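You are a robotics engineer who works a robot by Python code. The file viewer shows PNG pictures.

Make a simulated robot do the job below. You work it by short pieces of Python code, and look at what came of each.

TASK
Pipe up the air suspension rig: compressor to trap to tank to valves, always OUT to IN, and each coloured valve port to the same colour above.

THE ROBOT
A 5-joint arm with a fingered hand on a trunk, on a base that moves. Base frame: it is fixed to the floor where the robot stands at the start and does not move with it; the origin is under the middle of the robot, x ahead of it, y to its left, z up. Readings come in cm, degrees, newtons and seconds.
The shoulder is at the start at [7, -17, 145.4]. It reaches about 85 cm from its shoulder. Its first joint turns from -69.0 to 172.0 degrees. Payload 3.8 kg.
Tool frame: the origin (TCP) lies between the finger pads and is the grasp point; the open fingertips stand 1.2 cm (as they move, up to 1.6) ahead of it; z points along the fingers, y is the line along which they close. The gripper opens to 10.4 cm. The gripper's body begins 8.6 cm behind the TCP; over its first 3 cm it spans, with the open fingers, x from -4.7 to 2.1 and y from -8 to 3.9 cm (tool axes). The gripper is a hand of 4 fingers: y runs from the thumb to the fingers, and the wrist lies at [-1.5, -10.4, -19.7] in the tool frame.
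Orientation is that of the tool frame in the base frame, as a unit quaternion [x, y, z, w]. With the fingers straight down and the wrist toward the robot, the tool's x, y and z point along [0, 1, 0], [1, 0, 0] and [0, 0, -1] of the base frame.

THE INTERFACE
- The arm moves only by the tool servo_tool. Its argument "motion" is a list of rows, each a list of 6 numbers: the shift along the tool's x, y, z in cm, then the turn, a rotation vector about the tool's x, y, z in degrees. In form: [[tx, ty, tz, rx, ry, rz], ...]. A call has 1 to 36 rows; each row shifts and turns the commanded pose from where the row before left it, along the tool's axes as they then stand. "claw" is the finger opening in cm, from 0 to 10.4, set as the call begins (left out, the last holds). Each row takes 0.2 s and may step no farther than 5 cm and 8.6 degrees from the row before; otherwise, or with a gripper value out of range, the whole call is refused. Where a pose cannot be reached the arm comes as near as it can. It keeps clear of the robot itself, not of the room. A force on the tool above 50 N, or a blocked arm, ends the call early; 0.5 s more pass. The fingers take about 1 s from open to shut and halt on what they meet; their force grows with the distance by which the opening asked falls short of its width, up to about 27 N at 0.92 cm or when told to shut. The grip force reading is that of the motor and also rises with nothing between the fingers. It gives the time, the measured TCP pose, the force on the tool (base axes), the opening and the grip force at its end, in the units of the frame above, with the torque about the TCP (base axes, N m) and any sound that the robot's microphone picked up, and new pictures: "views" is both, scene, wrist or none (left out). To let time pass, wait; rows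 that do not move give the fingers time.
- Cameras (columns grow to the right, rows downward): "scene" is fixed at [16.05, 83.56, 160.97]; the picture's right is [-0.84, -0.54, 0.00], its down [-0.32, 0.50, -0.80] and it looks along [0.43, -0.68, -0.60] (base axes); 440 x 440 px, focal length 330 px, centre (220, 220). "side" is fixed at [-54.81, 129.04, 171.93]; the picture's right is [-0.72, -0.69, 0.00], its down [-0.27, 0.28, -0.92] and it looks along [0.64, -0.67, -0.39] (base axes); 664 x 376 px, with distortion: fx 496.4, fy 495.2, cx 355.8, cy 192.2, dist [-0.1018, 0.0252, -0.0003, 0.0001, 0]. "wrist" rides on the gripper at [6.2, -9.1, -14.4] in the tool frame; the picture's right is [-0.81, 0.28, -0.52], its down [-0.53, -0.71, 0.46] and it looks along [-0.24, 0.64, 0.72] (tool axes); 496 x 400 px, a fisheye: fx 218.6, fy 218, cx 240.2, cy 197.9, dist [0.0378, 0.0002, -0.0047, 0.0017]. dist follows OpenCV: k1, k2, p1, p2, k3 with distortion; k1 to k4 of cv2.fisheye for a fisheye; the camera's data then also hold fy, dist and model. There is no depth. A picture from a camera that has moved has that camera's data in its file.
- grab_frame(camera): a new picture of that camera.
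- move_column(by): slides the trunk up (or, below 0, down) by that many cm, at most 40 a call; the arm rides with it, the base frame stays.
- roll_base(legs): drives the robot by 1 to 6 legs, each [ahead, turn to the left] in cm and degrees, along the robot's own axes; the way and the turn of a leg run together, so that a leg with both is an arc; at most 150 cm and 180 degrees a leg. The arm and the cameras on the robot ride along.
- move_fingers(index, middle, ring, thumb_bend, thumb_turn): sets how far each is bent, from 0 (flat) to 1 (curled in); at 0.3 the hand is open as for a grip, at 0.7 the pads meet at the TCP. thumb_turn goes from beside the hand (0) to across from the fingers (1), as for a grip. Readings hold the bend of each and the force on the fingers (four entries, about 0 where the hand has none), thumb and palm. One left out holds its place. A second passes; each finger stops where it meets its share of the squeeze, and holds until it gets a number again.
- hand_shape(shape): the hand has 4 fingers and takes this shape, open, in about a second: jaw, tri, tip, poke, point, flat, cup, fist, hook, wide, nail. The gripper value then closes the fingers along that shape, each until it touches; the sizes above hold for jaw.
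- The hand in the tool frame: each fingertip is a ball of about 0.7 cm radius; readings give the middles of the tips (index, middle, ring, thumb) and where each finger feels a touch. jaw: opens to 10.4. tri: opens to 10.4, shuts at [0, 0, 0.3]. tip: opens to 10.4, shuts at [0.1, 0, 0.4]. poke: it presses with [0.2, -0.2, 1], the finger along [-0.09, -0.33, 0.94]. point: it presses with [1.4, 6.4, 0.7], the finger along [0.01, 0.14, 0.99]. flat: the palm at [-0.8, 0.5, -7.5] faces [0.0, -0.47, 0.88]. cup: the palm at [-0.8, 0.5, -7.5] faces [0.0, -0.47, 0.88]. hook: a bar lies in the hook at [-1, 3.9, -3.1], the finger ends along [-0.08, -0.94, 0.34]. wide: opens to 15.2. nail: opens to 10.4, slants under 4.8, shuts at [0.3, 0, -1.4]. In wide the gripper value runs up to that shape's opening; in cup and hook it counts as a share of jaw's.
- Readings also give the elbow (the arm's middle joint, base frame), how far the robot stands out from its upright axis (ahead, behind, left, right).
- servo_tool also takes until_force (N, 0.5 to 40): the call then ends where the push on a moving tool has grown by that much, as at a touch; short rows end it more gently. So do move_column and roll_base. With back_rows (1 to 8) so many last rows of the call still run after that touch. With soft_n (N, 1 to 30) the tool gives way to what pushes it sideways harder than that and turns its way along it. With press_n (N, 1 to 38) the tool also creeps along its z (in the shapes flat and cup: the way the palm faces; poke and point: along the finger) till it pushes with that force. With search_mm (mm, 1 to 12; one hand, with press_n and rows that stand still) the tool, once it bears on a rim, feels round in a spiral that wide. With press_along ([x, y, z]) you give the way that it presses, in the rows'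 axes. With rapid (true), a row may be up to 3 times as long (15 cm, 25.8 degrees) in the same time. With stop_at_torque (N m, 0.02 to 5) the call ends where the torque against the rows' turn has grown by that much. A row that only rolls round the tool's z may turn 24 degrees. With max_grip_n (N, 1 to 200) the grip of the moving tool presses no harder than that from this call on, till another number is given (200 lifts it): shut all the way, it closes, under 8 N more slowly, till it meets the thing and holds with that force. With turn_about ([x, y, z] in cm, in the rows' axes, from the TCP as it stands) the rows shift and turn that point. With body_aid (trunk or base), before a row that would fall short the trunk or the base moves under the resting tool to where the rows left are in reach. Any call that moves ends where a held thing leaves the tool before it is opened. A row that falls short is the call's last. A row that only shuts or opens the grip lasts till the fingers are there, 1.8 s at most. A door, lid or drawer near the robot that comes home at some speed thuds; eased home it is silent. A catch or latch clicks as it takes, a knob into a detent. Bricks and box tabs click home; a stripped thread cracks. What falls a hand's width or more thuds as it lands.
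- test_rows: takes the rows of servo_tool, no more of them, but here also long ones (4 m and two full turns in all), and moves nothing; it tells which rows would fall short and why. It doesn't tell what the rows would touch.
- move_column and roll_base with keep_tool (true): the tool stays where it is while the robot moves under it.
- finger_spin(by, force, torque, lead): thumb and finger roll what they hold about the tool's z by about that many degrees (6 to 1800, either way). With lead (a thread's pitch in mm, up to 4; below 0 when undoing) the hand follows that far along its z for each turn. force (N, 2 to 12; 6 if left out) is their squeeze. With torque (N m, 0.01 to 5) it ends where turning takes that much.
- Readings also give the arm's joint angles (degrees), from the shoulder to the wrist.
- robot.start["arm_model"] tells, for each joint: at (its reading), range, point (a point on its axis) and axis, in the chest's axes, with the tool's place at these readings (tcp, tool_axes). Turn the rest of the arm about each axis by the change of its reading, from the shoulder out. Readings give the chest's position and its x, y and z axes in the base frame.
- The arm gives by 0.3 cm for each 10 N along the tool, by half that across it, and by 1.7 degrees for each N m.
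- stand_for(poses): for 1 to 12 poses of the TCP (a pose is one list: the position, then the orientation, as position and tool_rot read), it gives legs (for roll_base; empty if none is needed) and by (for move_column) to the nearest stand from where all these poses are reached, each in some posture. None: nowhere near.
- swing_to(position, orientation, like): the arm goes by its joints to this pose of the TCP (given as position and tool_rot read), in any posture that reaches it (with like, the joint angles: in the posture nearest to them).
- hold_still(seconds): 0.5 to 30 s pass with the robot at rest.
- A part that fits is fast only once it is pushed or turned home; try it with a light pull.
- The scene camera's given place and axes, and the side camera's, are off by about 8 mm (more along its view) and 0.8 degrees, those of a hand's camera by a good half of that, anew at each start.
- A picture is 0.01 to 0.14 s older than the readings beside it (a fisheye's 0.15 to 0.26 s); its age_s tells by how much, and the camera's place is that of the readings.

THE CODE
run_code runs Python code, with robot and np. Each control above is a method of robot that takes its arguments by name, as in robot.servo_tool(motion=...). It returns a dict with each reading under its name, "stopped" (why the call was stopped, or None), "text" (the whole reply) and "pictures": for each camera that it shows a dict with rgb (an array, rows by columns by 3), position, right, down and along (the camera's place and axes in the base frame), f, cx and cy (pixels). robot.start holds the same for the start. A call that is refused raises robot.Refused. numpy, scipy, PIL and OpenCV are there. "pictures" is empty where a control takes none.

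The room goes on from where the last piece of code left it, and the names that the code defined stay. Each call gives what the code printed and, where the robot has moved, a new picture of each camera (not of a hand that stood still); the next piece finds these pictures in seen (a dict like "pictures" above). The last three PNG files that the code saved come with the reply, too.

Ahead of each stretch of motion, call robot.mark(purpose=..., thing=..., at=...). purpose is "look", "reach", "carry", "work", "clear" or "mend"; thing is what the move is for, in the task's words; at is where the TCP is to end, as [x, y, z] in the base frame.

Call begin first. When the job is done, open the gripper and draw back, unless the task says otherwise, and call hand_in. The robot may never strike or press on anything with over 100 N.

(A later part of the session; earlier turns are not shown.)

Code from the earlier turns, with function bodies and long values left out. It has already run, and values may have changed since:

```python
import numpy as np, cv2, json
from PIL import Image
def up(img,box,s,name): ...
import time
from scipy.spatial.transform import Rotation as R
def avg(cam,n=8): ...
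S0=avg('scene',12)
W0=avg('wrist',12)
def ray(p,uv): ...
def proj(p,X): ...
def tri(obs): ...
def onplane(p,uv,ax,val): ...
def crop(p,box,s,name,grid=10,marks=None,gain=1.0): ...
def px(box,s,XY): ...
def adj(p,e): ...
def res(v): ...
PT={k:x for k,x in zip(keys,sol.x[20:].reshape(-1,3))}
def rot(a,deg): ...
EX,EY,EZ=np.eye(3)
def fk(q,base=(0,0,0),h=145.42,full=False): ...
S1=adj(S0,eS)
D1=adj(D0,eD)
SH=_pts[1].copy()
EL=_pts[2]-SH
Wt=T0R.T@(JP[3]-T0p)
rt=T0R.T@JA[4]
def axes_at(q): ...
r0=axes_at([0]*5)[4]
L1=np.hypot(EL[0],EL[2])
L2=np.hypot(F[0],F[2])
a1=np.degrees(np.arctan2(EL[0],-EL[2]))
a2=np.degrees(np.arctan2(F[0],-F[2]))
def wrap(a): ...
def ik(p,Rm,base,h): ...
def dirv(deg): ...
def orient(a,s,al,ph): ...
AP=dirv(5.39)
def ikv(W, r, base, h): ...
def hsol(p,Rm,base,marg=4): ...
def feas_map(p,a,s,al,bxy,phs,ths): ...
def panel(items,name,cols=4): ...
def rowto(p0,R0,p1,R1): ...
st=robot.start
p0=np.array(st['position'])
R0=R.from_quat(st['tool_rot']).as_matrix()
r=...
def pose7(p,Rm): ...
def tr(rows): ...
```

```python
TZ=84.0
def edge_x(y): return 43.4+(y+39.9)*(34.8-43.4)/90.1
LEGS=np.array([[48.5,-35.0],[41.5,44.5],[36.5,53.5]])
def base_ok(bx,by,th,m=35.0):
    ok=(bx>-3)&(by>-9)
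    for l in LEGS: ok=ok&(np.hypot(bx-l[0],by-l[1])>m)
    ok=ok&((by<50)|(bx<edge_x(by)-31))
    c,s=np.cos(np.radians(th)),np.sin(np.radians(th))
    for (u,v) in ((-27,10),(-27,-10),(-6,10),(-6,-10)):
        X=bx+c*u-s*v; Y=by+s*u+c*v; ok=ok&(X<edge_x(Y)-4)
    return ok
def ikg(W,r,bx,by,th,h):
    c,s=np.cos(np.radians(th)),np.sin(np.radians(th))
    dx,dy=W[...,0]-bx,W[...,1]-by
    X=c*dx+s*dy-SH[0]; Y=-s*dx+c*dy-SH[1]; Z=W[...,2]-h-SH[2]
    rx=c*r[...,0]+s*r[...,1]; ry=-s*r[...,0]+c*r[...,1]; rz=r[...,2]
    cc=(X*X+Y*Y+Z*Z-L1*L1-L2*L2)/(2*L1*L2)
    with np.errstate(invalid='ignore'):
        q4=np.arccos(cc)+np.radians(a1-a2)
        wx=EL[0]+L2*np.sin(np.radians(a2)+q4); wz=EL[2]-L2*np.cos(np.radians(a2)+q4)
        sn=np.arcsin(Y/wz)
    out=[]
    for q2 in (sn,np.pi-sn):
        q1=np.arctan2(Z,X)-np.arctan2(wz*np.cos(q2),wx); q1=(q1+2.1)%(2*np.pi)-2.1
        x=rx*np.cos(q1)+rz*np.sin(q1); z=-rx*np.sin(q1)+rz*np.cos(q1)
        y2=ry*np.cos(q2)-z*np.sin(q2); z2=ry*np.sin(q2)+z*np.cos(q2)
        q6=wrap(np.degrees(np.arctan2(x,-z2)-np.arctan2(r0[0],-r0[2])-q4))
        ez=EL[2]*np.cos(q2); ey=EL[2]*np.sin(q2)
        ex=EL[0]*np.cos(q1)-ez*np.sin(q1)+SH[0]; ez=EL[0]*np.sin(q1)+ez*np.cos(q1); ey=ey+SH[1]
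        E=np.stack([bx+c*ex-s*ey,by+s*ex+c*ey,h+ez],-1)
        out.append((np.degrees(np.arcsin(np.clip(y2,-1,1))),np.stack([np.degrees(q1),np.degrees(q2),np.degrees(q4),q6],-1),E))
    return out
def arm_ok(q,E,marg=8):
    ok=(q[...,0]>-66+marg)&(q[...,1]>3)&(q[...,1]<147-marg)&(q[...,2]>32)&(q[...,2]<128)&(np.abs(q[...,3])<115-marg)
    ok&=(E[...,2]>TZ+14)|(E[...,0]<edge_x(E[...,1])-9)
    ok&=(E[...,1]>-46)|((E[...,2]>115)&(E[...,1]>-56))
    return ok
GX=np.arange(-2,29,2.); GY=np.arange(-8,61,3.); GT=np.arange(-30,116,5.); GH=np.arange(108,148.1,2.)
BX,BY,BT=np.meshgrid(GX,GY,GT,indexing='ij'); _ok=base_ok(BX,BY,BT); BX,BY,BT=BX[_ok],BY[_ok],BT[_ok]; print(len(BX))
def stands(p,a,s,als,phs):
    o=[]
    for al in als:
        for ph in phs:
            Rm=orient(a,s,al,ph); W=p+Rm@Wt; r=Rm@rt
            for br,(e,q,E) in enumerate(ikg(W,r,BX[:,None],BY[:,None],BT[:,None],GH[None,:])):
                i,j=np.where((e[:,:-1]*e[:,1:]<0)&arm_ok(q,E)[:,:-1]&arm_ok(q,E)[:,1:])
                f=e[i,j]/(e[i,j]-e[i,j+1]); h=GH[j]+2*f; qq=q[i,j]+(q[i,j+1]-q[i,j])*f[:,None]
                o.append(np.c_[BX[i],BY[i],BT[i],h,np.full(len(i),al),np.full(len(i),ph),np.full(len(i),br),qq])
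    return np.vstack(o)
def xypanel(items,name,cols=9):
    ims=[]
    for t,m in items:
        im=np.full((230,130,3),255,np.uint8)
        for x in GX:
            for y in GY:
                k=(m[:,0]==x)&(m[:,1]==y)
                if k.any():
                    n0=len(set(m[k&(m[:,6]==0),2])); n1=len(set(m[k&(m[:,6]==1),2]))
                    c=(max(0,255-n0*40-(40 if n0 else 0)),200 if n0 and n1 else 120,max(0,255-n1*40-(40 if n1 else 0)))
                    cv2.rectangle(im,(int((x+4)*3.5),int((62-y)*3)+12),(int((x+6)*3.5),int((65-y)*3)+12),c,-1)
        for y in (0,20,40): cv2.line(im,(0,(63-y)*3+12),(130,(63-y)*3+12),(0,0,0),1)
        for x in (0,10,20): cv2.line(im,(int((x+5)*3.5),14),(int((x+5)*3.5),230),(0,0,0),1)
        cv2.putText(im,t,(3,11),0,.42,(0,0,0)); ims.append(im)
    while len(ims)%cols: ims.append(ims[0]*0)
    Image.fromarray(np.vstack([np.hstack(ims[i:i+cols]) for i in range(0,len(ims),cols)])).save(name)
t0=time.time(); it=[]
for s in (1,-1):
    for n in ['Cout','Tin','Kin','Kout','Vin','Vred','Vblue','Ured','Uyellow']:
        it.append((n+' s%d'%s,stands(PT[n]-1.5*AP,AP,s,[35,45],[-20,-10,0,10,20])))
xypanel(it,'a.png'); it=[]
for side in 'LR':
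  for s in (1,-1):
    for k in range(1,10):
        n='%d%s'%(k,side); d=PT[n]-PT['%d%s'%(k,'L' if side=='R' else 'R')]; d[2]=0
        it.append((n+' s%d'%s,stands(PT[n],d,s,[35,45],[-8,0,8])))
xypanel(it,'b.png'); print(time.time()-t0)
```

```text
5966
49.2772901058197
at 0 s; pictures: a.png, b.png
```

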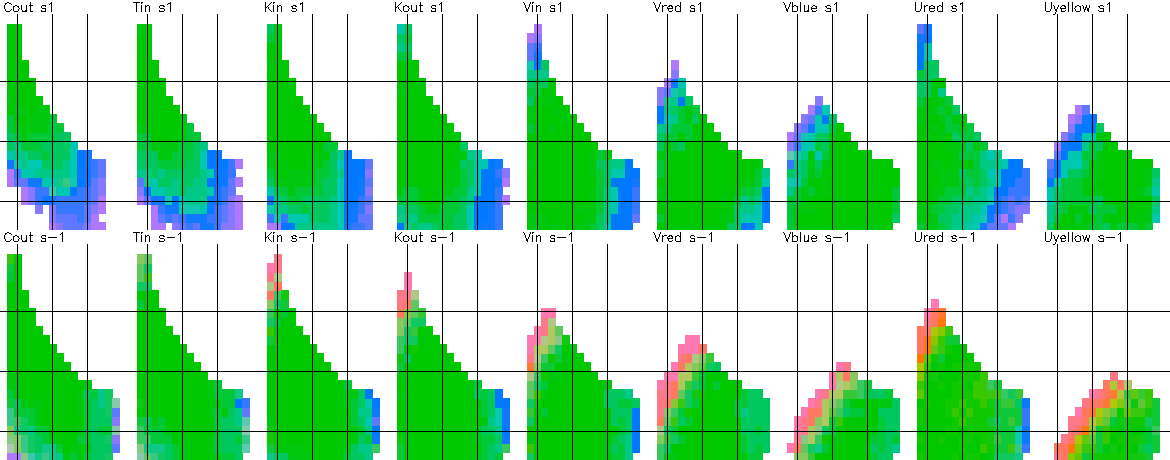

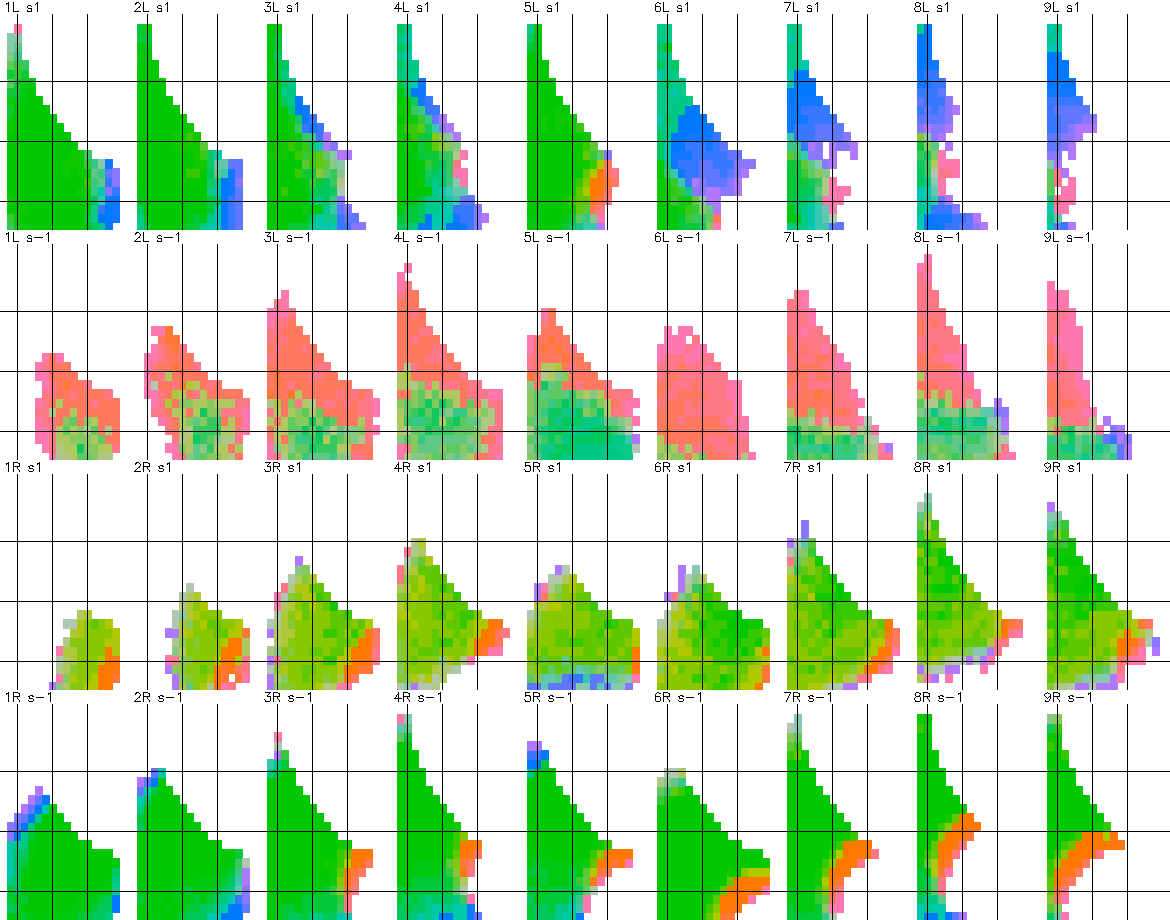

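```python
def stands_at(p,a,s,als,phs,bx,by,ths):
    o=[]; ths=np.array(ths,float)
    for al in als:
        for ph in phs:
            Rm=orient(a,s,al,ph); W=p+Rm@Wt; r=Rm@rt
            for br,(e,q,E) in enumerate(ikg(W,r,bx,by,ths[:,None],GH[None,:])):
                k=arm_ok(q,E); i,j=np.where((e[:,:-1]*e[:,1:]<0)&k[:,:-1]&k[:,1:])
                f=e[i,j]/(e[i,j]-e[i,j+1]); h=GH[j]+2*f; qq=q[i,j]+(q[i,j+1]-q[i,j])*f[:,None]
                o.append(np.c_[ths[i],h,np.full(len(i),ph),qq,np.full(len(i),al)])
    return np.vstack(o)
def adir(n):
    d=PT[n]-PT[n[0]+('L' if n[1]=='R' else 'R')]; d[2]=0; return d/np.linalg.norm(d)
bx,by=4,16; ths=np.arange(-40,121,2.)
it=[]
for s in (1,-1):
    for n in ['Cout','Tout','Kout','Vin','Vred','Vblue','Ured','Uyellow']:
        it.append((n+' s%d'%s,stands_at(PT[n]-1.5*AP,AP,s,[40],range(-25,26,5),bx,by,ths)))
panel(it,'a.png'); it=[]
for s,ns in ((1,['1L','2L','3L','4L','5L','6L','7L','9L']),(-1,['1R','2R','3R','5R','6R','7R','8R','9R'])):
    for n in ns: it.append((n+' s%d'%s,stands_at(PT[n],adir(n),s,[35,40,45],[-10,-5,0,5,10],bx,by,ths)))
panel(it,'b.png')
```

```text
at 0 s; pictures: a.png, b.png
```

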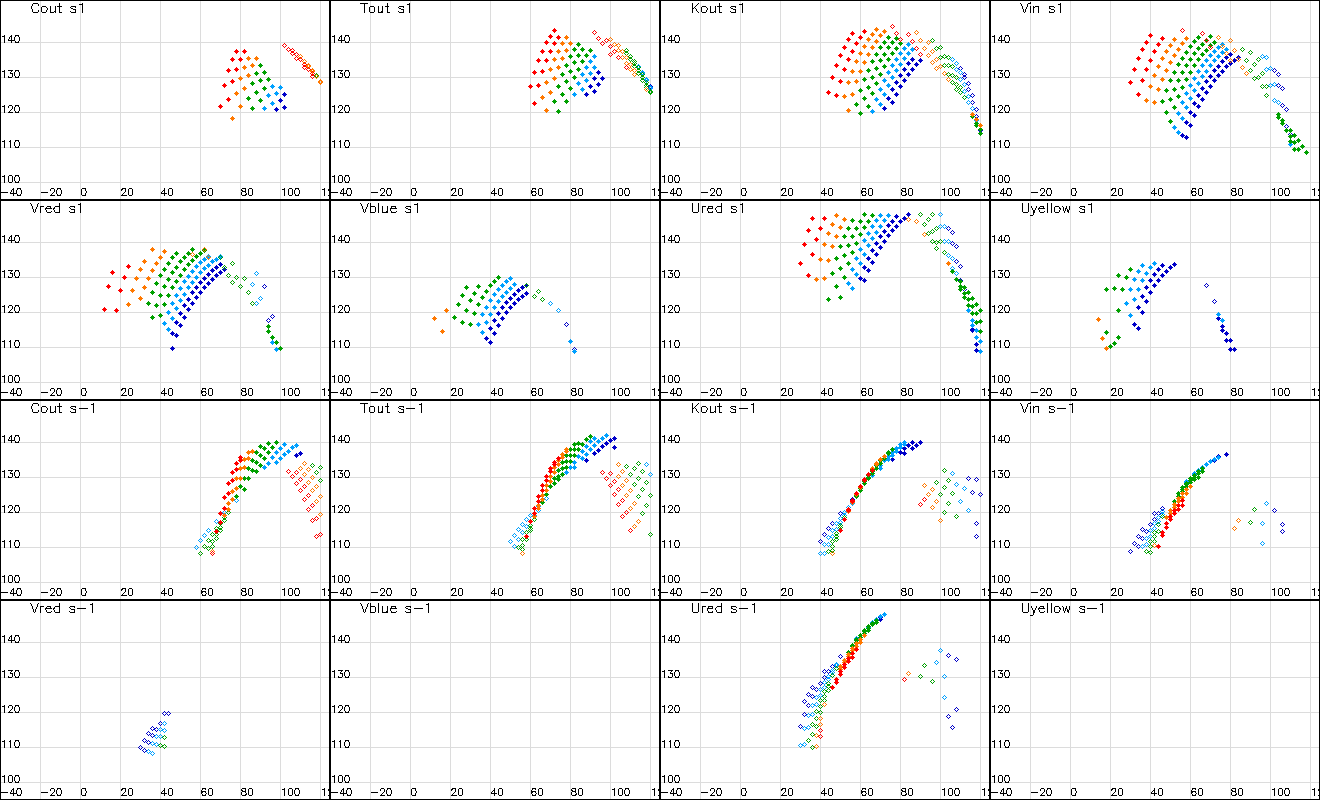

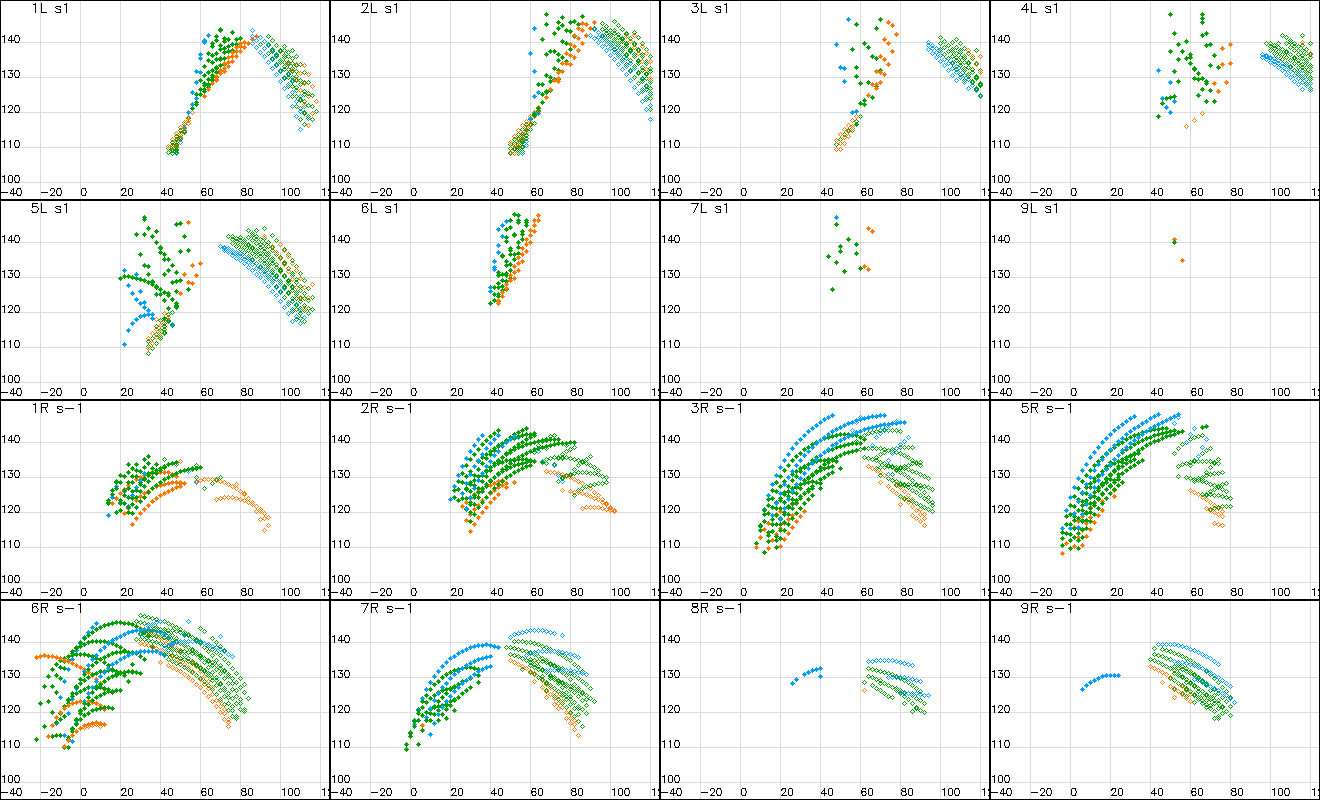

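```python
crop(W0,(0,120,60,225),11,'a.png'); crop(S0,(215,205,295,260),14,'b.png'); crop(W0,(55,245,125,295),14,'c.png')
```

```text
at 0 s; pictures: a.png, b.png, c.png
```

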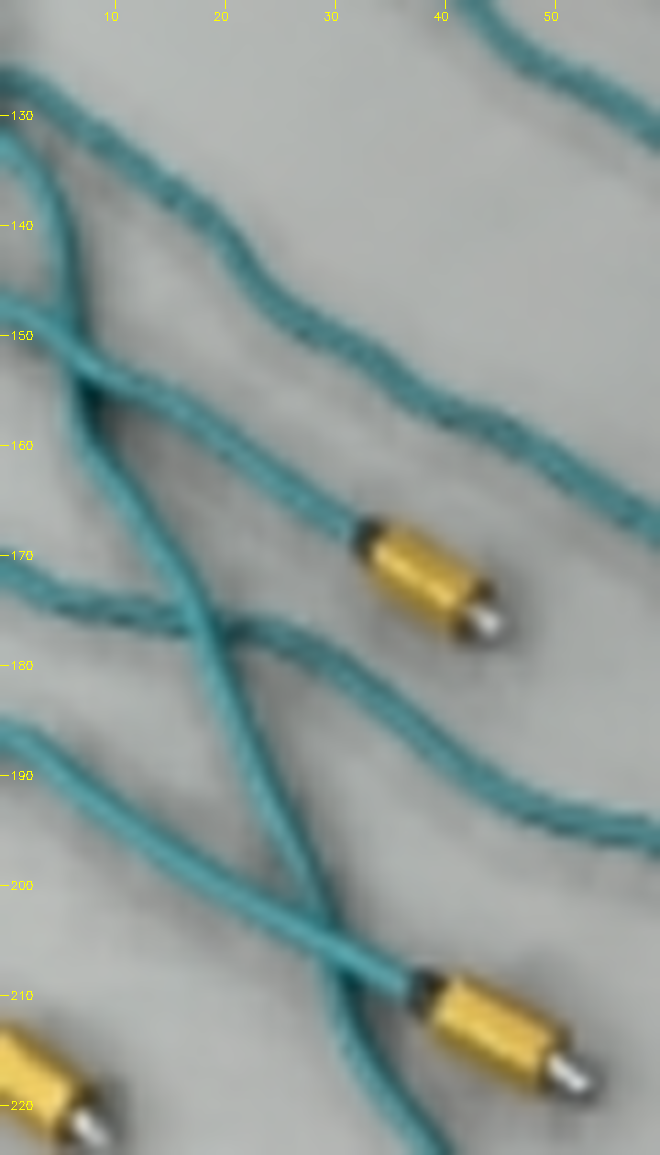

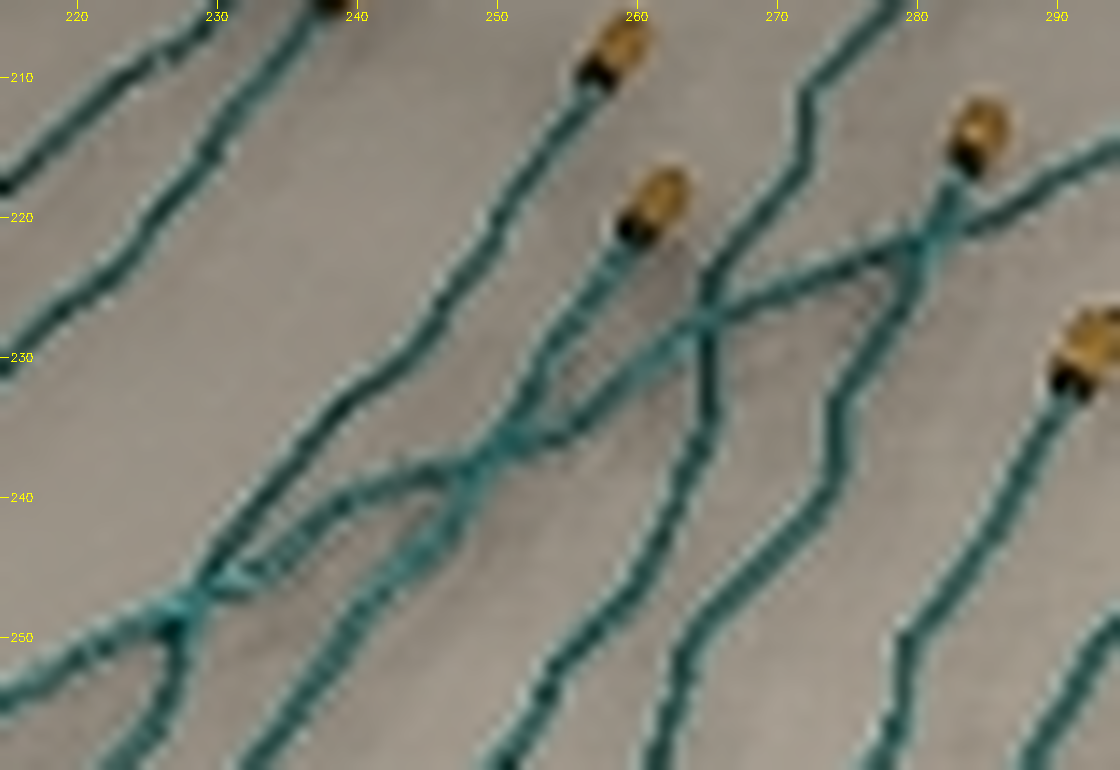

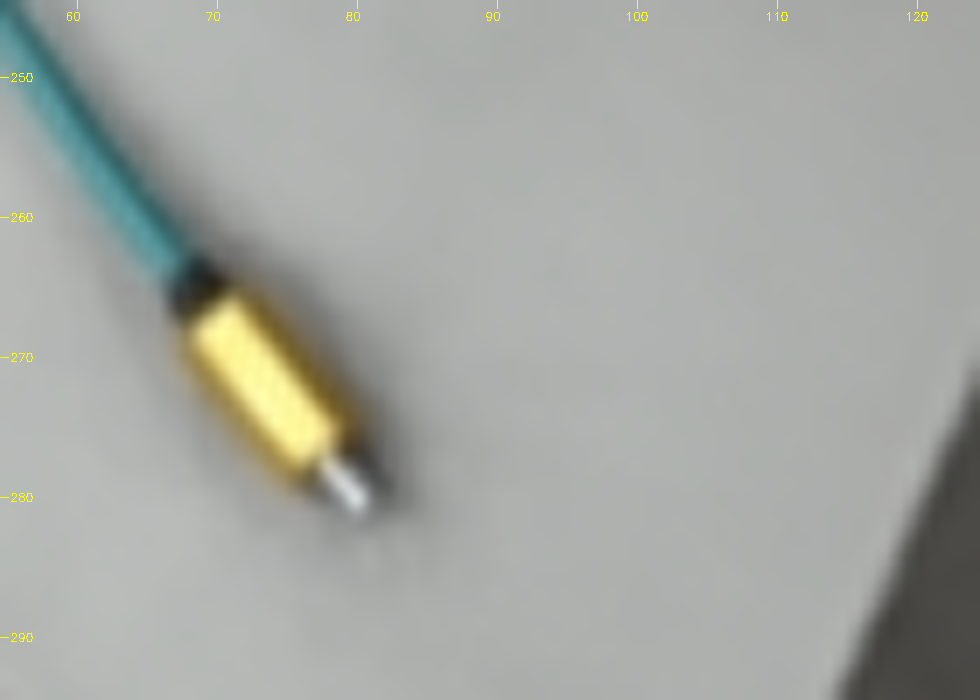

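```python
def eq(p,Rm,st,br):
    e,q,E=ikg(p+Rm@Wt,Rm@rt,st[0],st[1],st[2],st[3])[br]; return float(e),q,E
def qfull(p,Rm,st,br):
    s=ik(p,Rm,st[:3],st[3]); return s[br][0] if s else None
def sens(p,Rm,a,st,br):
    f=lambda dp,dr: eq(p+dp,dr@Rm,st,br)[0]; I=np.eye(3); e=f(0,I); lat=np.cross(EZ,a)
    return dict(a=(f(.1*a,I)-e)*10,lat=(f(.1*lat,I)-e)*10,z=(f(.1*EZ,I)-e)*10,roll=(f(0,rot(a,.5))-e)*2,pitch=(f(0,rot(lat,.5))-e)*2,yaw=(f(0,rot(EZ,.5))-e)*2)
def hinge(x): return np.maximum(x,0)
def qcost(q,E):
    return (hinge(50-q[...,2])/10)**2+(hinge(q[...,2]-112)/10)**2+(hinge(np.abs(q[...,3])-90)/10)**2+(hinge(18-q[...,1])/10)**2+(hinge(q[...,1]-130)/8)**2+(hinge(-45-q[...,0])/10)**2+(hinge(TZ+20-E[...,2])/5)**2
def cands(p,a,s,als,phs,B,kind,brs=(0,1)):
    """B: (n,3) base poses -> rows [bx,by,th,h,al,ph,br,cost,q1,q2,q4,q6]"""
    o=[]; B=np.atleast_2d(np.array(B,float)); lat=np.cross(EZ,a)
    for al in als:
        for ph in phs:
            Rm=orient(a,s,al,ph); W=p+Rm@Wt; r=Rm@rt
            G=ikg(W,r,B[:,0:1],B[:,1:2],B[:,2:3],GH[None,:])
            for br in brs:
                e,q,E=G[br]; k=arm_ok(q,E); i,j=np.where((e[:,:-1]*e[:,1:]<0)&k[:,:-1]&k[:,1:])
                if not len(i): continue
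                h=GH[j]+2*e[i,j]/(e[i,j]-e[i,j+1]); b=B[i]
                g=lambda dp,dr: ikg(p+dp+dr@Rm@Wt,dr@r,b[:,0],b[:,1],b[:,2],h)[br]
                I=np.eye(3); e0,qq,EE=g(0,I)
                da=(g(.2*a,I)[0]-e0)*5; dl=(g(.2*lat,I)[0]-e0)*5; dz=(g(.2*EZ,I)[0]-e0)*5; dr=g(0,rot(a,1))[0]-e0; dp=g(0,rot(lat,1))[0]-e0
                gp=np.sqrt(da**2+dl**2+dz**2); c=qcost(qq,EE)
                if kind=='pick': c=c+(ph/6)**2+(gp/np.hypot(dr,.7*dp)/4)**2
                else: c=c+(ph/14)**2+(da/.45)**2+(gp/(np.abs(dr)+1e-3)/5)**2
                o.append(np.c_[b,h,np.full(len(i),al),np.full(len(i),ph),np.full(len(i),br),c,qq])
    o=np.vstack(o) if o else np.zeros((0,12))
    return o[np.isfinite(o[:,7])]
B=np.array([(x,y,t) for x in np.arange(0,17,2.) for y in np.arange(6,31,3.) for t in np.arange(40,110,3.)]); B=B[base_ok(*B.T)]
cp=cands(PT['2L'],adir('2L'),1,[36,40,44],range(-8,9,2),B,'pick'); ci=cands(PT['Cout']-1.5*AP,AP,1,[36,40,44],range(-20,21,2),B,'ins')
def pair(cp,ci,wh=.3):
    from collections import defaultdict
    d=defaultdict(list)
    for r in ci: d[(r[0],r[1],r[2],r[4],r[6])].append(r)
    o=[]
    for r in cp:
        for u in d.get((r[0],r[1],r[2],r[4],r[6]),[]): o.append((r[7]+u[7]+wh*abs(r[3]-u[3]),r,u))
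    o.sort(key=lambda x:x[0]); return o
for c,r,u in pair(cp,ci)[:12]: print(round(c,2),r,u[3:])
print(ci[np.argsort(ci[:,7])[:6]]); print(cp[np.argsort(cp[:,7])[:6]])
```

```text
2.93 [  6.    30.    67.   141.25  36.     4.     0.     0.58 -31.62  49.36  71.02  -1.65] [141.3   36.    20.     0.     2.33  10.58  36.32  55.93 -69.09]
2.99 [  6.    30.    64.   137.13  36.     4.     0.     0.65 -35.54  55.93  81.59  -7.84] [137.46  36.    20.     0.     2.24  11.34  36.38  64.92 -76.95]
3.08 [  6.    27.    67.   137.98  36.     4.     0.     0.6  -33.77  53.89  80.13  -9.42] [137.51  36.    20.     0.     2.34  12.91  36.67  61.95 -76.99]
3.08 [  6.    30.    64.   139.43  36.     2.     0.     0.25 -31.1   50.44  76.44  -5.5 ] [137.46  36.    20.     0.     2.24  11.34  36.38  64.92 -76.95]
3.11 [  4.    30.    61.   132.56  36.     2.     0.     0.47 -36.65  63.57  87.3  -11.21] [132.43  36.    20.     0.     2.59  16.71  36.97  68.32 -82.92]
3.14 [  6.    30.    67.   141.25  36.     4.     0.     0.58 -31.62  49.36  71.02  -1.65] [139.3   36.    18.     0.     1.97   9.82  37.43  60.55 -74.41]
3.17 [  4.    30.    64.   136.68  36.     2.     0.     0.32 -33.44  56.16  78.47  -6.13] [137.24  36.    20.     0.     2.69  14.96  36.9   59.09 -74.02]
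3.18 [  6.    30.    64.   137.13  36.     4.     0.     0.65 -35.54  55.93  81.59  -7.84] [135.05  36.    18.     0.     1.91  11.18  37.65  69.35 -82.49]
3.19 [  4.    30.    64.   134.95  36.     4.     0.     0.75 -37.16  60.98  81.81  -7.21] [134.78  36.    18.     0.     2.39  14.56  38.19  63.94 -79.75]
3.2 [  6.    30.    61.   133.16  36.     4.     0.     0.81 -38.48  63.2   90.   -12.69] [132.62  36.    20.     0.     2.23  13.42  36.5   73.7  -85.66]
3.21 [  6.    30.    61.   134.75  36.     2.     0.     0.34 -35.11  58.12  87.25 -11.92] [132.62  36.    20.     0.     2.23  13.42  36.5   73.7  -85.66]
3.23 [  6.    30.    67.   139.05  36.     6.     0.     1.19 -36.13  54.32  76.29  -3.93] [139.3   36.    18.     0.     1.97   9.82  37.43  60.55 -74.41]
[[ 12.    24.    88.   138.13  44.     2.     0.     0.24  -7.48  43.61  66.97 -92.01]
 [ 14.    21.    94.   140.54  44.     0.     0.     0.24  -6.39  41.8   59.1  -90.47]
 [ 16.    18.    94.   142.09  40.     2.     0.     0.25  -1.01  39.38  55.79 -89.58]
 [ 12.    24.    85.   139.23  40.     4.     0.     0.25  -3.26  41.79  65.2  -89.91]
 [ 10.    27.    85.   137.65  44.     2.     0.     0.25  -8.1   44.76  67.22 -89.75]
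 [ 16.    18.    97.   142.16  44.     2.     0.     0.26  -4.43  40.09  55.35 -88.64]]
[[ 16.    18.    58.   143.64  36.     0.     0.     0.04 -13.56  23.18  81.97 -21.64]
 [ 14.    18.    61.   142.08  36.     0.     0.     0.04 -15.7   28.75  83.68 -22.69]
 [  8.     6.    76.   140.7   36.     0.     0.     0.04  -8.3   37.08  70.13 -23.4 ]
 [ 12.    15.    64.   144.35  36.     0.     0.     0.04  -9.96  27.84  72.77 -18.23]
 [ 10.     9.    70.   141.4   36.     0.     0.     0.04  -7.78  32.11  73.94 -24.26]
 [ 10.     6.    73.   138.94  36.     0.     0.     0.04  -8.36  34.92  78.18 -29.65]]
at 0 s; pictures: none, as the robot has not moved
```

```python
def tcost(A,Bc,same_al):
    dth=np.abs(A[:,None,2]-Bc[None,:,2]); dh=np.abs(A[:,None,3]-Bc[None,:,3])
    c=(dth>.1)*.7+dth/30+np.minimum(dh/1.0,1)*.4+dh/12+(A[:,None,6]!=Bc[None,:,6])*2.5
    if same_al: c=c+(A[:,None,4]!=Bc[None,:,4])*1e3
    return c
def dp(lists,kinds,start=None,keep=700):
    L=[l[np.argsort(l[:,7])[:keep]] for l in lists]
    if any(len(l)==0 for l in L): return 1e9,None
    c=L[0][:,7]+(0 if start is None else tcost(np.array([start]),L[0],False)[0]); bk=[]
    for i in range(1,len(L)):
        M=c[:,None]+tcost(L[i-1],L[i],kinds[i]=='ins'); bk.append(M.argmin(0)); c=M.min(0)+L[i][:,7]
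    j=c.argmin(); tot=c[j]; path=[L[-1][j]]
    for i in range(len(L)-2,-1,-1): j=bk[i][j]; path.append(L[i][j])
    return tot,np.array(path[::-1])
def seqplan(seq,bx,by,als=(36,42),start=None,ths=np.arange(-20,112,3.)):
    B=np.array([(bx,by,t) for t in ths]); B=B[base_ok(*B.T)]
    if not len(B): return 1e9,None
    lists=[];kinds=[]
    for p,a,s,port in seq:
        lists.append(cands(p,a,s,als,range(-9,10,3),B,'pick')); lists.append(cands(PT[port]-1.5*AP,AP,s,als,range(-24,25,3),B,'ins')); kinds+=['pick','ins']
    return dp(lists,kinds,start)
seq=[(PT['2L'],adir('2L'),1,'Cout'),(PT['1L'],adir('1L'),1,'Tout'),(np.array([73,-9,84.9]),dirv(-85),-1,'Tin'),(np.array([76.5,-22,84.9]),dirv(-85),-1,'Kin'),(PT['3L'],adir('3L'),1,'Kout'),(PT['3R'],adir('3R'),-1,'Vin')]
t0=time.time(); RES={}
for bx,by in [(2,12),(2,20),(2,28),(6,8),(6,16),(6,24),(10,10),(10,18),(10,25),(14,12),(14,19),(18,14)]:
    RES[bx,by]=seqplan(seq,bx,by); print(bx,by,round(RES[bx,by][0],1))
k=min(RES,key=lambda k:RES[k][0]); print(RES[k][1],time.time()-t0)
```

```text
2 12 79.7
2 20 84.9
2 28 111.2
6 8 58.7
6 16 59.5
6 24 65.5
10 10 45.9
10 18 43.8
10 25 46.8
14 12 36.4
14 19 35.6
18 14 37.8
[[ 14.    19.    61.   140.3   36.     0.     0.     0.04 -18.74  31.65  88.62 -25.01]
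 [ 14.    19.    88.   139.98  36.     3.     0.     0.4    3.44  39.84  58.82 -91.62]
 [ 14.    19.    61.   140.14  42.     3.     0.     0.37 -27.49  44.96  76.38  -3.27]
 [ 14.    19.    85.   140.18  42.     0.     0.     0.29 -13.33  42.5   70.29 -90.48]
 [ 14.    19.    85.   131.35  42.    -3.     1.     0.3  207.46 118.61  89.26 -47.42]
 [ 14.    19.   109.   136.94  42.     9.     1.     1.72 191.99 131.12  67.53 -92.88]
 [ 14.    19.    76.   136.64  42.    -3.     1.     0.32 179.67 131.3   51.08 -32.65]
 [ 14.    19.   106.   136.3   42.     0.     1.     1.28 181.5  133.63  66.1  -94.61]
 [ 14.    19.    52.   135.26  36.     0.     0.     0.04 -23.76  19.34 110.83 -38.51]
 [ 14.    19.    61.   133.7   36.     3.     0.     0.39 -11.17  45.17  90.55 -94.44]
 [ 14.    19.    61.   132.9   42.    -3.     1.     0.42 233.81 110.26 100.24 -65.79]
 [ 14.    19.    97.   133.07  42.   -15.     1.     3.43 161.74 135.85  54.04 -92.36]] 13.452511548995972
at 0 s; pictures: none, as the robot has not moved
```

```python
def arm_ok(q,E,marg=8):
    ok=(q[...,0]>-66+marg)&(q[...,0]<100)&(q[...,1]>3)&(q[...,1]<147-marg)&(q[...,2]>32)&(q[...,2]<128)&(np.abs(q[...,3])<115-marg)
    ok&=(E[...,2]>TZ+14)|(E[...,0]<edge_x(E[...,1])-9)
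    ok&=(E[...,1]>-46)|((E[...,2]>115)&(E[...,1]>-56))
    return ok
RES={}
for bx,by in [(6,8),(6,16),(10,4),(10,10),(10,18),(10,25),(14,6),(14,12),(14,19),(18,8),(18,14),(18,17),(22,10)]:
    RES[bx,by]=seqplan(seq,bx,by); print(bx,by,round(RES[bx,by][0],1))
k=min(RES,key=lambda k:RES[k][0]); print(RES[k][1])
for r,(p,a,s) in zip(RES[k][1],[x for (p,a,s,port) in seq for x in ((p,a,s),(PT[port]-1.5*AP,AP,s))]):
    print(qfull(p,orient(a,s,r[4],r[5]),r[:4],int(r[6])),{k:round(v,2) for k,v in sens(p,orient(a,s,r[4],r[5]),a,r[:4],int(r[6])).items()})
```

```text
6 8 63.1
6 16 63.6
10 4 48.3
10 10 51.7
10 18 55.2
10 25 61.1
14 6 44.3
14 12 43.7
14 19 50.3
18 8 46.5
18 14 48.7
18 17 50.1
22 10 1000000000.0
[[ 14.    12.    64.   137.44  36.     0.     0.     0.04 -12.87  29.9   91.69 -34.59]
 [ 14.    12.    85.   137.34  36.    15.     0.     1.31  12.34  37.75  60.58 -89.38]
 [ 14.    12.    67.   137.45  36.     3.     0.     0.33 -29.22  49.46  87.02 -20.99]
 [ 14.    12.    79.   137.99  36.     9.     0.     0.63   1.57  39.2   71.2  -92.34]
 [ 14.    12.    79.   142.89  42.    -3.     0.     1.12 -53.85  46.65  74.03 -56.95]
 [ 14.    12.    79.   142.74  42.     0.     0.     5.87 -18.04  45.35  67.85  -6.66]
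 [ 14.    12.    79.   143.02  42.    -6.     0.     1.92 -50.93  43.65  42.84 -26.78]
 [ 14.    12.    79.   142.39  42.   -15.     0.     7.18 -34.64  54.43  75.77 -14.6 ]
 [ 14.    12.    64.   134.15  36.     6.     0.     1.05 -22.6   26.7  111.98 -47.84]
 [ 14.    12.    64.   134.82  36.     9.     0.     0.74  -5.31  41.4   86.82 -93.03]
 [ 14.    12.    31.   128.51  36.    -3.     0.     0.74 -36.62  61.98 118.1  -76.7 ]
 [ 14.    12.    31.   117.64  36.   -24.     1.     8.18 -53.38 136.44  99.57  -4.92]]
[-12.87  29.9   91.69 -34.59  89.93] {'a': -0.02, 'lat': -0.88, 'z': 0.32, 'roll': 1.1, 'pitch': 0.06, 'yaw': 0.79}
[ 12.34  37.75  60.58 -89.38 172.28] {'a': -0.07, 'lat': -1.58, 'z': 1.03, 'roll': 1.04, 'pitch': 1.08, 'yaw': 0.18}
[-29.22  49.46  87.02 -20.99 117.1 ] {'a': 0.84, 'lat': -0.99, 'z': -0.28, 'roll': 1.11, 'pitch': 0.52, 'yaw': 0.4}
[  1.57  39.2   71.2  -92.34 170.38] {'a': 0.09, 'lat': -1.48, 'z': 1.19, 'roll': 1.07, 'pitch': 1.13, 'yaw': 0.06}
[-53.85  46.65  74.03 -56.95  87.9 ] {'a': -0.29, 'lat': 0.77, 'z': 1.13, 'roll': -1.17, 'pitch': 0.14, 'yaw': -0.86}
[-18.04  45.35  67.85  -6.66   0.94] {'a': 1.07, 'lat': 0.74, 'z': -0.31, 'roll': -0.56, 'pitch': 1.03, 'yaw': 0.48}
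[-50.93  43.65  42.84 -26.78  83.46] {'a': -0.35, 'lat': 0.72, 'z': 0.58, 'roll': -1.08, 'pitch': 0.04, 'yaw': -0.82}
[-34.64  54.43  75.77 -14.6    6.97] {'a': 1.09, 'lat': 0.96, 'z': -0.58, 'roll': -0.73, 'pitch': 1.08, 'yaw': 0.06}
[-22.6   26.7  111.98 -47.84  91.4 ] {'a': -0.02, 'lat': -0.95, 'z': 0.35, 'roll': 1.14, 'pitch': 0.03, 'yaw': 0.79}
[ -5.31  41.4   86.82 -93.03 163.18] {'a': 0.16, 'lat': -1.58, 'z': 1.27, 'roll': 1.2, 'pitch': 1.13, 'yaw': 0.16}
[-36.62  61.98 118.1  -76.7   52.74] {'a': 1.0, 'lat': 0.64, 'z': 1.71, 'roll': -1.34, 'pitch': 1.07, 'yaw': -0.15}
[-53.38 136.44  99.57  -4.92  54.26] {'a': -0.86, 'lat': -0.61, 'z': 1.37, 'roll': -0.72, 'pitch': 0.29, 'yaw': -0.29}
at 0 s; pictures: none, as the robot has not moved
```

```python
def ikg(W,Rm,bx,by,th,h):
    r=Rm@rt; xt=Rm[:,0]; w=np.cross(xt,r)
    c,s=np.cos(np.radians(th)),np.sin(np.radians(th))
    dx,dy=W[0]-bx,W[1]-by
    X=c*dx+s*dy-SH[0]; Y=-s*dx+c*dy-SH[1]; Z=W[2]-h-SH[2]
    cc=(X*X+Y*Y+Z*Z-L1*L1-L2*L2)/(2*L1*L2)
    with np.errstate(invalid='ignore'):
        q4=np.arccos(cc)+np.radians(a1-a2)
        wx=EL[0]+L2*np.sin(np.radians(a2)+q4); wz=EL[2]-L2*np.cos(np.radians(a2)+q4)
        sn=np.arcsin(Y/wz)
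    out=[]
    for q2 in (sn,np.pi-sn):
        c2,s2=np.cos(q2),np.sin(q2)
        q1=np.arctan2(Z,X)-np.arctan2(wz*c2,wx); q1=(q1+2.1)%(2*np.pi)-2.1; c1,s1=np.cos(q1),np.sin(q1)
        def loc(v):
            vx=c*v[0]+s*v[1]; vy=-s*v[0]+c*v[1]; x=vx*c1+v[2]*s1; z=-vx*s1+v[2]*c1
            return x,vy*c2-z*s2,vy*s2+z*c2
        x,y2,z2=loc(r)
        q6=wrap(np.degrees(np.arctan2(x,-z2)-np.arctan2(r0[0],-r0[2])-q4))
        q7=np.degrees(np.arctan2(loc(w)[1],loc(xt)[1]))
        ez=EL[2]*c2; ey=EL[2]*s2
        ex=EL[0]*c1-ez*s1+SH[0]; ez=EL[0]*s1+ez*c1; ey=ey+SH[1]
        E=np.stack([bx+c*ex-s*ey,by+s*ex+c*ey,h+ez],-1)
        out.append((np.degrees(np.arcsin(np.clip(y2,-1,1))),np.stack([np.degrees(q1),np.degrees(q2),np.degrees(q4),q6,q7],-1),E))
    return out
def eq(p,Rm,st,br):
    e,q,E=ikg(p+Rm@Wt,Rm,st[0],st[1],st[2],st[3])[br]; return float(e),q,E
def arm_ok(q,E,marg=8):
    ok=(q[...,0]>-66+marg)&(q[...,0]<100)&(q[...,1]>3)&(q[...,1]<147-marg)&(q[...,2]>32)&(q[...,2]<128)&(np.abs(q[...,3])<115-marg)&(np.abs(q[...,4])<172-marg)
    ok&=(E[...,2]>TZ+14)|(E[...,0]<edge_x(E[...,1])-9)
    ok&=(E[...,1]>-46)|((E[...,2]>115)&(E[...,1]>-56))
    return ok
def qcost(q,E):
    return (hinge(50-q[...,2])/10)**2+(hinge(q[...,2]-112)/10)**2+(hinge(np.abs(q[...,3])-92)/10)**2+(hinge(18-q[...,1])/10)**2+(hinge(q[...,1]-130)/8)**2+(hinge(-45-q[...,0])/10)**2+(hinge(TZ+20-E[...,2])/5)**2+(hinge(np.abs(q[...,4])-152)/10)**2
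WDA=.45
def cands(p,a,s,als,phs,B,kind,brs=(0,1)):
    o=[]; B=np.atleast_2d(np.array(B,float)); lat=np.cross(EZ,a)
    for al in als:
        for ph in phs:
            Rm=orient(a,s,al,ph); W=p+Rm@Wt
            G=ikg(W,Rm,B[:,0:1],B[:,1:2],B[:,2:3],GH[None,:])
            for br in brs:
                e,q,E=G[br]; k=arm_ok(q,E); i,j=np.where((e[:,:-1]*e[:,1:]<0)&k[:,:-1]&k[:,1:])
                if not len(i): continue
                h=GH[j]+2*e[i,j]/(e[i,j]-e[i,j+1]); b=B[i]
                g=lambda dp,dr: ikg(p+dp+dr@Rm@Wt,dr@Rm,b[:,0],b[:,1],b[:,2],h)[br]
                I=np.eye(3); e0,qq,EE=g(0,I)
                da=(g(.2*a,I)[0]-e0)*5; dl=(g(.2*lat,I)[0]-e0)*5; dz=(g(.2*EZ,I)[0]-e0)*5; dr=g(0,rot(a,1))[0]-e0; dp=g(0,rot(lat,1))[0]-e0
                gp=np.sqrt(da**2+dl**2+dz**2); c=qcost(qq,EE)
                if kind=='pick': c=c+(ph/6)**2+(gp/np.hypot(dr,.7*dp)/4)**2
                else: c=c+(ph/14)**2+(da/WDA)**2+(gp/(np.abs(dr)+1e-3)/5)**2
                o.append(np.c_[b,h,np.full(len(i),al),np.full(len(i),ph),np.full(len(i),br),c,qq,da])
    o=np.vstack(o) if o else np.zeros((0,14))
    return o[np.isfinite(o[:,7])]
p,Rm=fk([10,30,70,-40,150],(3,4,20),130); print(eq(p,Rm,(3,4,20,130),0))
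RES={}
for bx,by in [(2,20),(2,30),(6,8),(6,16),(6,28),(10,4),(10,10),(10,18),(10,25),(14,6),(14,12),(14,19),(18,8),(18,14),(18,17)]:
    RES[bx,by]=seqplan(seq,bx,by); print(bx,by,round(RES[bx,by][0],1))
k=min(RES,key=lambda k:RES[k][0]); print(RES[k][1])
B=np.array([(x,y,t) for x in np.arange(0,25,2.) for y in np.arange(-3,40,3.) for t in np.arange(0,110,3.)]); B=B[base_ok(*B.T)]
for n in ('Cout','Tout','Vred','Ured','Ublue'):
  for s in (1,-1):
    ci=cands(PT[n]-1.5*AP,AP,s,[36,42],range(-20,21,4),B,'ins'); print(n,s); print(ci[np.argsort(ci[:,7])[:3]])
```

```text
(0.002316020354432022, array([ 10.  ,  30.02,  70.  , -40.  , 150.  ]), array([ 28.71, -22.72, 101.56]))
2 20 90.5
2 30 124.3
6 8 64.6
6 16 64.8
6 28 78.2
10 4 50.7
10 10 55.6
10 18 58.7
10 25 64.0
14 6 1000000000.0
14 12 1000000000.0
14 19 1000000000.0
18 8 1000000000.0
18 14 1000000000.0
18 17 1000000000.0
[[ 10.     4.    82.   124.73  36.     0.     0.     0.46 -39.79  77.48 105.4  -44.86 153.22   2.55]
 [ 10.     4.    82.   124.77  36.    24.     0.     5.39  30.62  39.65  60.69 -95.57 163.37  -0.43]
 [ 10.     4.    76.   131.35  36.     3.     0.     0.45 -35.95  65.53  89.15 -25.93 140.17   1.64]
 [ 10.     4.    76.   130.11  36.    18.     0.     3.17  18.56  39.12  68.   -94.12 162.49  -0.23]
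 [ 10.     4.    55.   130.    42.     0.     0.     0.17 -24.63  55.7  100.05 -86.93  54.86   1.51]
 [ 10.     4.    49.   129.99  42.   -24.     0.     5.23  40.14   8.37  53.61 -56.4  -71.81   0.51]
 [ 10.     4.    49.   131.49  42.     3.     0.     0.37 -31.21  62.01  87.21 -65.97  60.24   0.62]
 [ 10.     4.    58.   116.2   42.   -12.     1.     3.37 -52.18 129.11  97.46 -18.01  70.34  -0.63]
 [ 10.     4.    67.   132.32  36.     3.     0.     0.53  -9.94  25.62 104.37 -51.79  88.23  -0.33]
 [ 10.     4.    67.   131.66  36.    12.     0.     1.44   7.97  40.93  77.33 -93.57 158.35  -0.19]
 [ 10.     4.    52.   131.9   42.    -3.     0.     0.43 -46.18  61.74 110.47 -82.91  69.86   0.96]
 [ 10.     4.    40.   117.41  42.   -24.     1.     7.22 -54.74 133.75  96.05 -10.    55.26  -0.77]]
Cout 1
[[  6.    36.    63.   130.62  36.     8.     0.     1.12   5.39  43.47  79.47 -93.53 154.52  -0.35]
 [  8.    33.    66.   131.07  36.     8.     0.     1.17   3.8   42.87  81.58 -96.53 157.89  -0.19]
 [  8.    33.    63.   130.68  36.    12.     0.     1.22   6.1   40.89  83.   -95.23 156.52  -0.13]]
Cout -1
[[ 24.     6.    87.   125.11  42.     0.     0.     0.15 -32.63  73.32 111.65 -49.13  36.22   0.09]
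 [ 20.     6.    78.   117.72  42.     0.     1.     0.28 -48.34 114.87 111.04 -42.4   75.18  -0.05]
 [ 22.     3.    81.   116.25  42.     4.     1.     0.29 -44.91 111.66 113.21 -45.89  74.88   0.07]]
Tout 1
[[  8.    33.    57.   133.37  36.     8.     0.     0.76  -0.65  43.25  81.42 -86.98 154.3   -0.24]
 [  8.    33.    60.   133.3   36.     4.     0.     0.79  -3.38  45.32  80.91 -88.95 156.19  -0.29]
 [  8.    30.    60.   133.62  36.     8.     0.     0.84   0.09  43.04  79.9  -88.05 155.99  -0.23]]
Tout -1
[[ 24.    -3.    84.   124.27  42.     0.     0.     0.19 -34.25  76.6  113.06 -47.7   38.07  -0.04]
 [ 20.    -3.    75.   116.87  42.     0.     1.     0.24 -46.51 114.75 111.85 -40.59  72.72  -0.05]
 [ 22.    -3.    75.   116.81  42.     0.     1.     0.33 -47.28 116.79 115.46 -44.54  74.87   0.03]]
Vred 1
[[ 18.    18.    39.   136.76  36.     4.     0.     0.16 -17.13  48.81  83.6  -67.21 152.06  -0.02]
 [ 16.    18.    42.   138.77  36.     4.     0.     0.17 -15.42  48.14  74.9  -61.79 152.71  -0.04]
 [ 14.    21.    45.   141.98  36.     4.     0.     0.18 -12.62  47.41  58.26 -49.19 152.59  -0.07]]
Vred -1
[[ 24.    -3.    30.   118.2   36.   -20.     1.     5.93 -48.95 131.48 118.9  -19.86  50.77  -0.69]
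 [ 22.    -3.    30.   117.51  36.   -20.     1.     6.04 -48.67 132.75 114.97 -15.74  52.05  -0.78]
 [ 20.    -3.    30.   116.64  36.   -20.     1.     6.59 -48.38 134.02 110.95 -11.53  53.33  -0.87]]
Ured 1
[[ 16.    18.    48.   143.05  36.     4.     0.     0.26 -11.96  46.95  99.05 -92.59 154.11  -0.07]
 [ 14.    21.    48.   146.25  36.     4.     0.     0.32 -12.1   46.98  89.46 -82.9  154.22  -0.13]
 [ 14.    15.    51.   143.14  36.     4.     0.     0.34  -8.52  46.38  94.7  -92.75 153.63  -0.16]]
Ured -1
[[ 20.    -3.    45.   128.58  36.   -12.     1.     2.31 -46.78 131.06 116.2  -22.35  66.09  -0.44]
 [ 22.    -3.    45.   128.86  36.   -12.     1.     2.33 -46.79 131.08 120.26 -26.42  66.11  -0.3 ]
 [ 22.    -3.    48.   131.27  36.   -12.     1.     2.5  -48.64 123.96 119.64 -28.52  61.22  -0.27]]
Ublue 1
[[ 22.    12.    33.   146.82  36.     0.     0.     0.09 -21.97  53.84  87.47 -65.82 151.39  -0.03]
 [ 14.    21.    36.   147.35  42.     0.     0.     0.09 -11.25  55.04  54.14 -38.69 148.97  -0.08]
 [ 22.    15.    30.   146.85  36.     0.     0.     0.09 -18.99  53.26  84.09 -61.95 147.01  -0.06]]
Ublue -1
[[ 22.    -3.    15.   122.37  36.   -20.     1.    15.81 -40.5  136.96 104.72   7.81  45.48  -1.58]
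 [ 24.    -3.    15.   124.77  36.   -20.     1.    16.08 -41.93 134.48 108.84   2.67  42.8   -1.61]
 [ 18.    -3.    18.   122.08  36.   -20.     1.    16.42 -42.55 135.53  96.1   13.4   46.07  -1.65]]
at 0 s; pictures: none, as the robot has not moved
```

```python
for bx,by in [(4,30),(6,30),(8,27),(8,30),(10,24),(10,27),(4,35)]:
    c,pa=seqplan(seq[:2],bx,by,als=(33,36,40),ths=np.arange(40,100,2.)); print(bx,by,round(c,1)); print(pa)
print('board top',tri([(S1,px((40,100),4,(704,77))),(D1,px((190,110),4,(694,70)))]),tri([(S1,px((40,100),4,(37,497))),(D1,px((190,110),4,(62,276)))]))
print('bellows',tri([(S1,px((70,120),6,(597,277))),(D1,px((210,130),7,(686,190)))]),'comp',tri([(S1,px((70,120),6,(186,765))),(D1,px((210,130),7,(206,548)))]),'trap',tri([(S1,px((70,120),6,(312,706))),(D1,px((210,130),7,(330,538)))]))
```

```text
4 30 5.8
[[  4.    30.    62.   134.4   33.     0.     0.     0.22 -34.74  59.83  85.72 -13.59 120.09   1.22]
 [  4.    30.    62.   134.47  33.    18.     0.     2.63  18.19  36.55  62.44 -81.06 150.49  -0.43]
 [  4.    30.    62.   136.49  36.     0.     0.     0.38 -31.81  58.09  58.11  12.68 121.18   0.52]
 [  4.    30.    62.   136.47  36.     9.     0.     1.98   5.64  42.9   63.52 -76.5  154.23  -0.54]]
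6 30 5.2
[[  6.    30.    64.   141.27  33.     0.     0.     0.1  -28.04  47.03  73.99  -7.26 107.57   0.57]
 [  6.    30.    64.   138.13  33.    18.     0.     2.16  13.75  35.79  61.31 -77.48 154.87  -0.26]
 [  6.    30.    64.   138.26  33.     3.     0.     0.57 -36.06  57.85  60.69   9.37 123.06   0.57]
 [  6.    30.    64.   138.62  33.     6.     0.     1.51   3.32  42.12  62.62 -78.07 154.24  -0.49]]
8 27 5.5
[[  8.    27.    64.   134.99  33.     3.     0.     0.42 -36.81  58.17  92.64 -20.39 121.74   1.27]
 [  8.    27.    64.   133.2   33.    18.     0.     1.88  13.82  35.8   73.54 -89.76 154.83  -0.11]
 [  8.    27.    64.   139.23  33.     3.     0.     0.48 -35.04  55.65  66.61   2.89 120.71   0.7 ]
 [  8.    27.    64.   138.71  33.     9.     0.     1.02   3.1   40.07  67.4  -80.81 156.2   -0.26]]
8 30 4.9
[[  8.    30.    60.   136.74  33.     0.     0.     0.12 -32.48  52.14  89.1  -16.86 110.86   0.91]
 [  8.    30.    60.   135.75  33.    21.     0.     2.37  12.72  33.47  72.09 -83.35 153.96  -0.03]
 [  8.    30.    60.   137.    33.     3.     0.     0.57 -37.76  59.93  70.63   3.05 122.7    0.83]
 [  8.    30.    60.   137.11  33.     9.     0.     0.83   2.5   40.44  72.31 -82.68 153.47  -0.25]]
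10 24 6.2
[[ 10.    24.    64.   131.68  33.     3.     0.     0.47 -38.32  62.36 102.65 -29.64 126.12   1.69]
 [ 10.    24.    64.   131.38  33.    21.     0.     2.57  14.72  33.93  78.96 -94.04 156.14   0.07]
 [ 10.    24.    64.   139.66  33.     3.     0.     0.41 -34.17  53.69  72.63  -3.64 118.62   0.78]
 [ 10.    24.    64.   134.98  33.     9.     0.     0.76   3.    40.06  77.97 -91.3  156.26  -0.12]]
10 27 5.7
[[ 10.    27.    62.   133.71  33.     3.     0.     0.43 -37.55  58.59  98.91 -24.91 120.91   1.4 ]
 [ 10.    27.    62.   133.45  33.    21.     0.     2.54  12.02  33.49  78.66 -90.42 156.02   0.09]
 [ 10.    27.    62.   139.54  33.     3.     0.     0.45 -35.17  54.45  71.38  -0.46 118.21   0.74]
 [ 10.    27.    62.   139.3   33.    12.     0.     1.13   1.29  38.14  72.26 -81.08 157.45  -0.04]]
4 35 5.6
[[  4.    35.    60.   137.84  36.     0.     0.     0.21 -31.93  53.8   74.2   -0.08 114.13   0.76]
 [  4.    35.    60.   136.25  36.    18.     0.     2.22  12.06  37.64  64.86 -76.3  153.97  -0.3 ]
 [  4.    35.    60.   136.11  36.     0.     0.     0.5  -32.74  58.77  53.04  19.68 120.79   0.2 ]
 [  4.    35.    60.   136.49  36.     6.     0.     1.87   1.97  44.61  64.82 -75.49 153.52  -0.56]]
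board top (array([ 96.55, -32.92, 110.41]), [0.020902173620329725, 0.020902173620344317]) (array([ 89.02,  52.84, 110.76]), [0.021342951618369518, 0.0213429516183893])
bellows (array([ 88.3 ,   7.93, 107.8 ]), [0.01835299677141151, 0.018352996771379856]) comp (array([84.66, 43.47, 98.23]), [0.01507432778053846, 0.015074327780522461]) trap (array([85.31, 35.47, 96.01]), [0.07719979080398638, 0.07719979080398257])
at 0 s; pictures: none, as the robot has not moved
```

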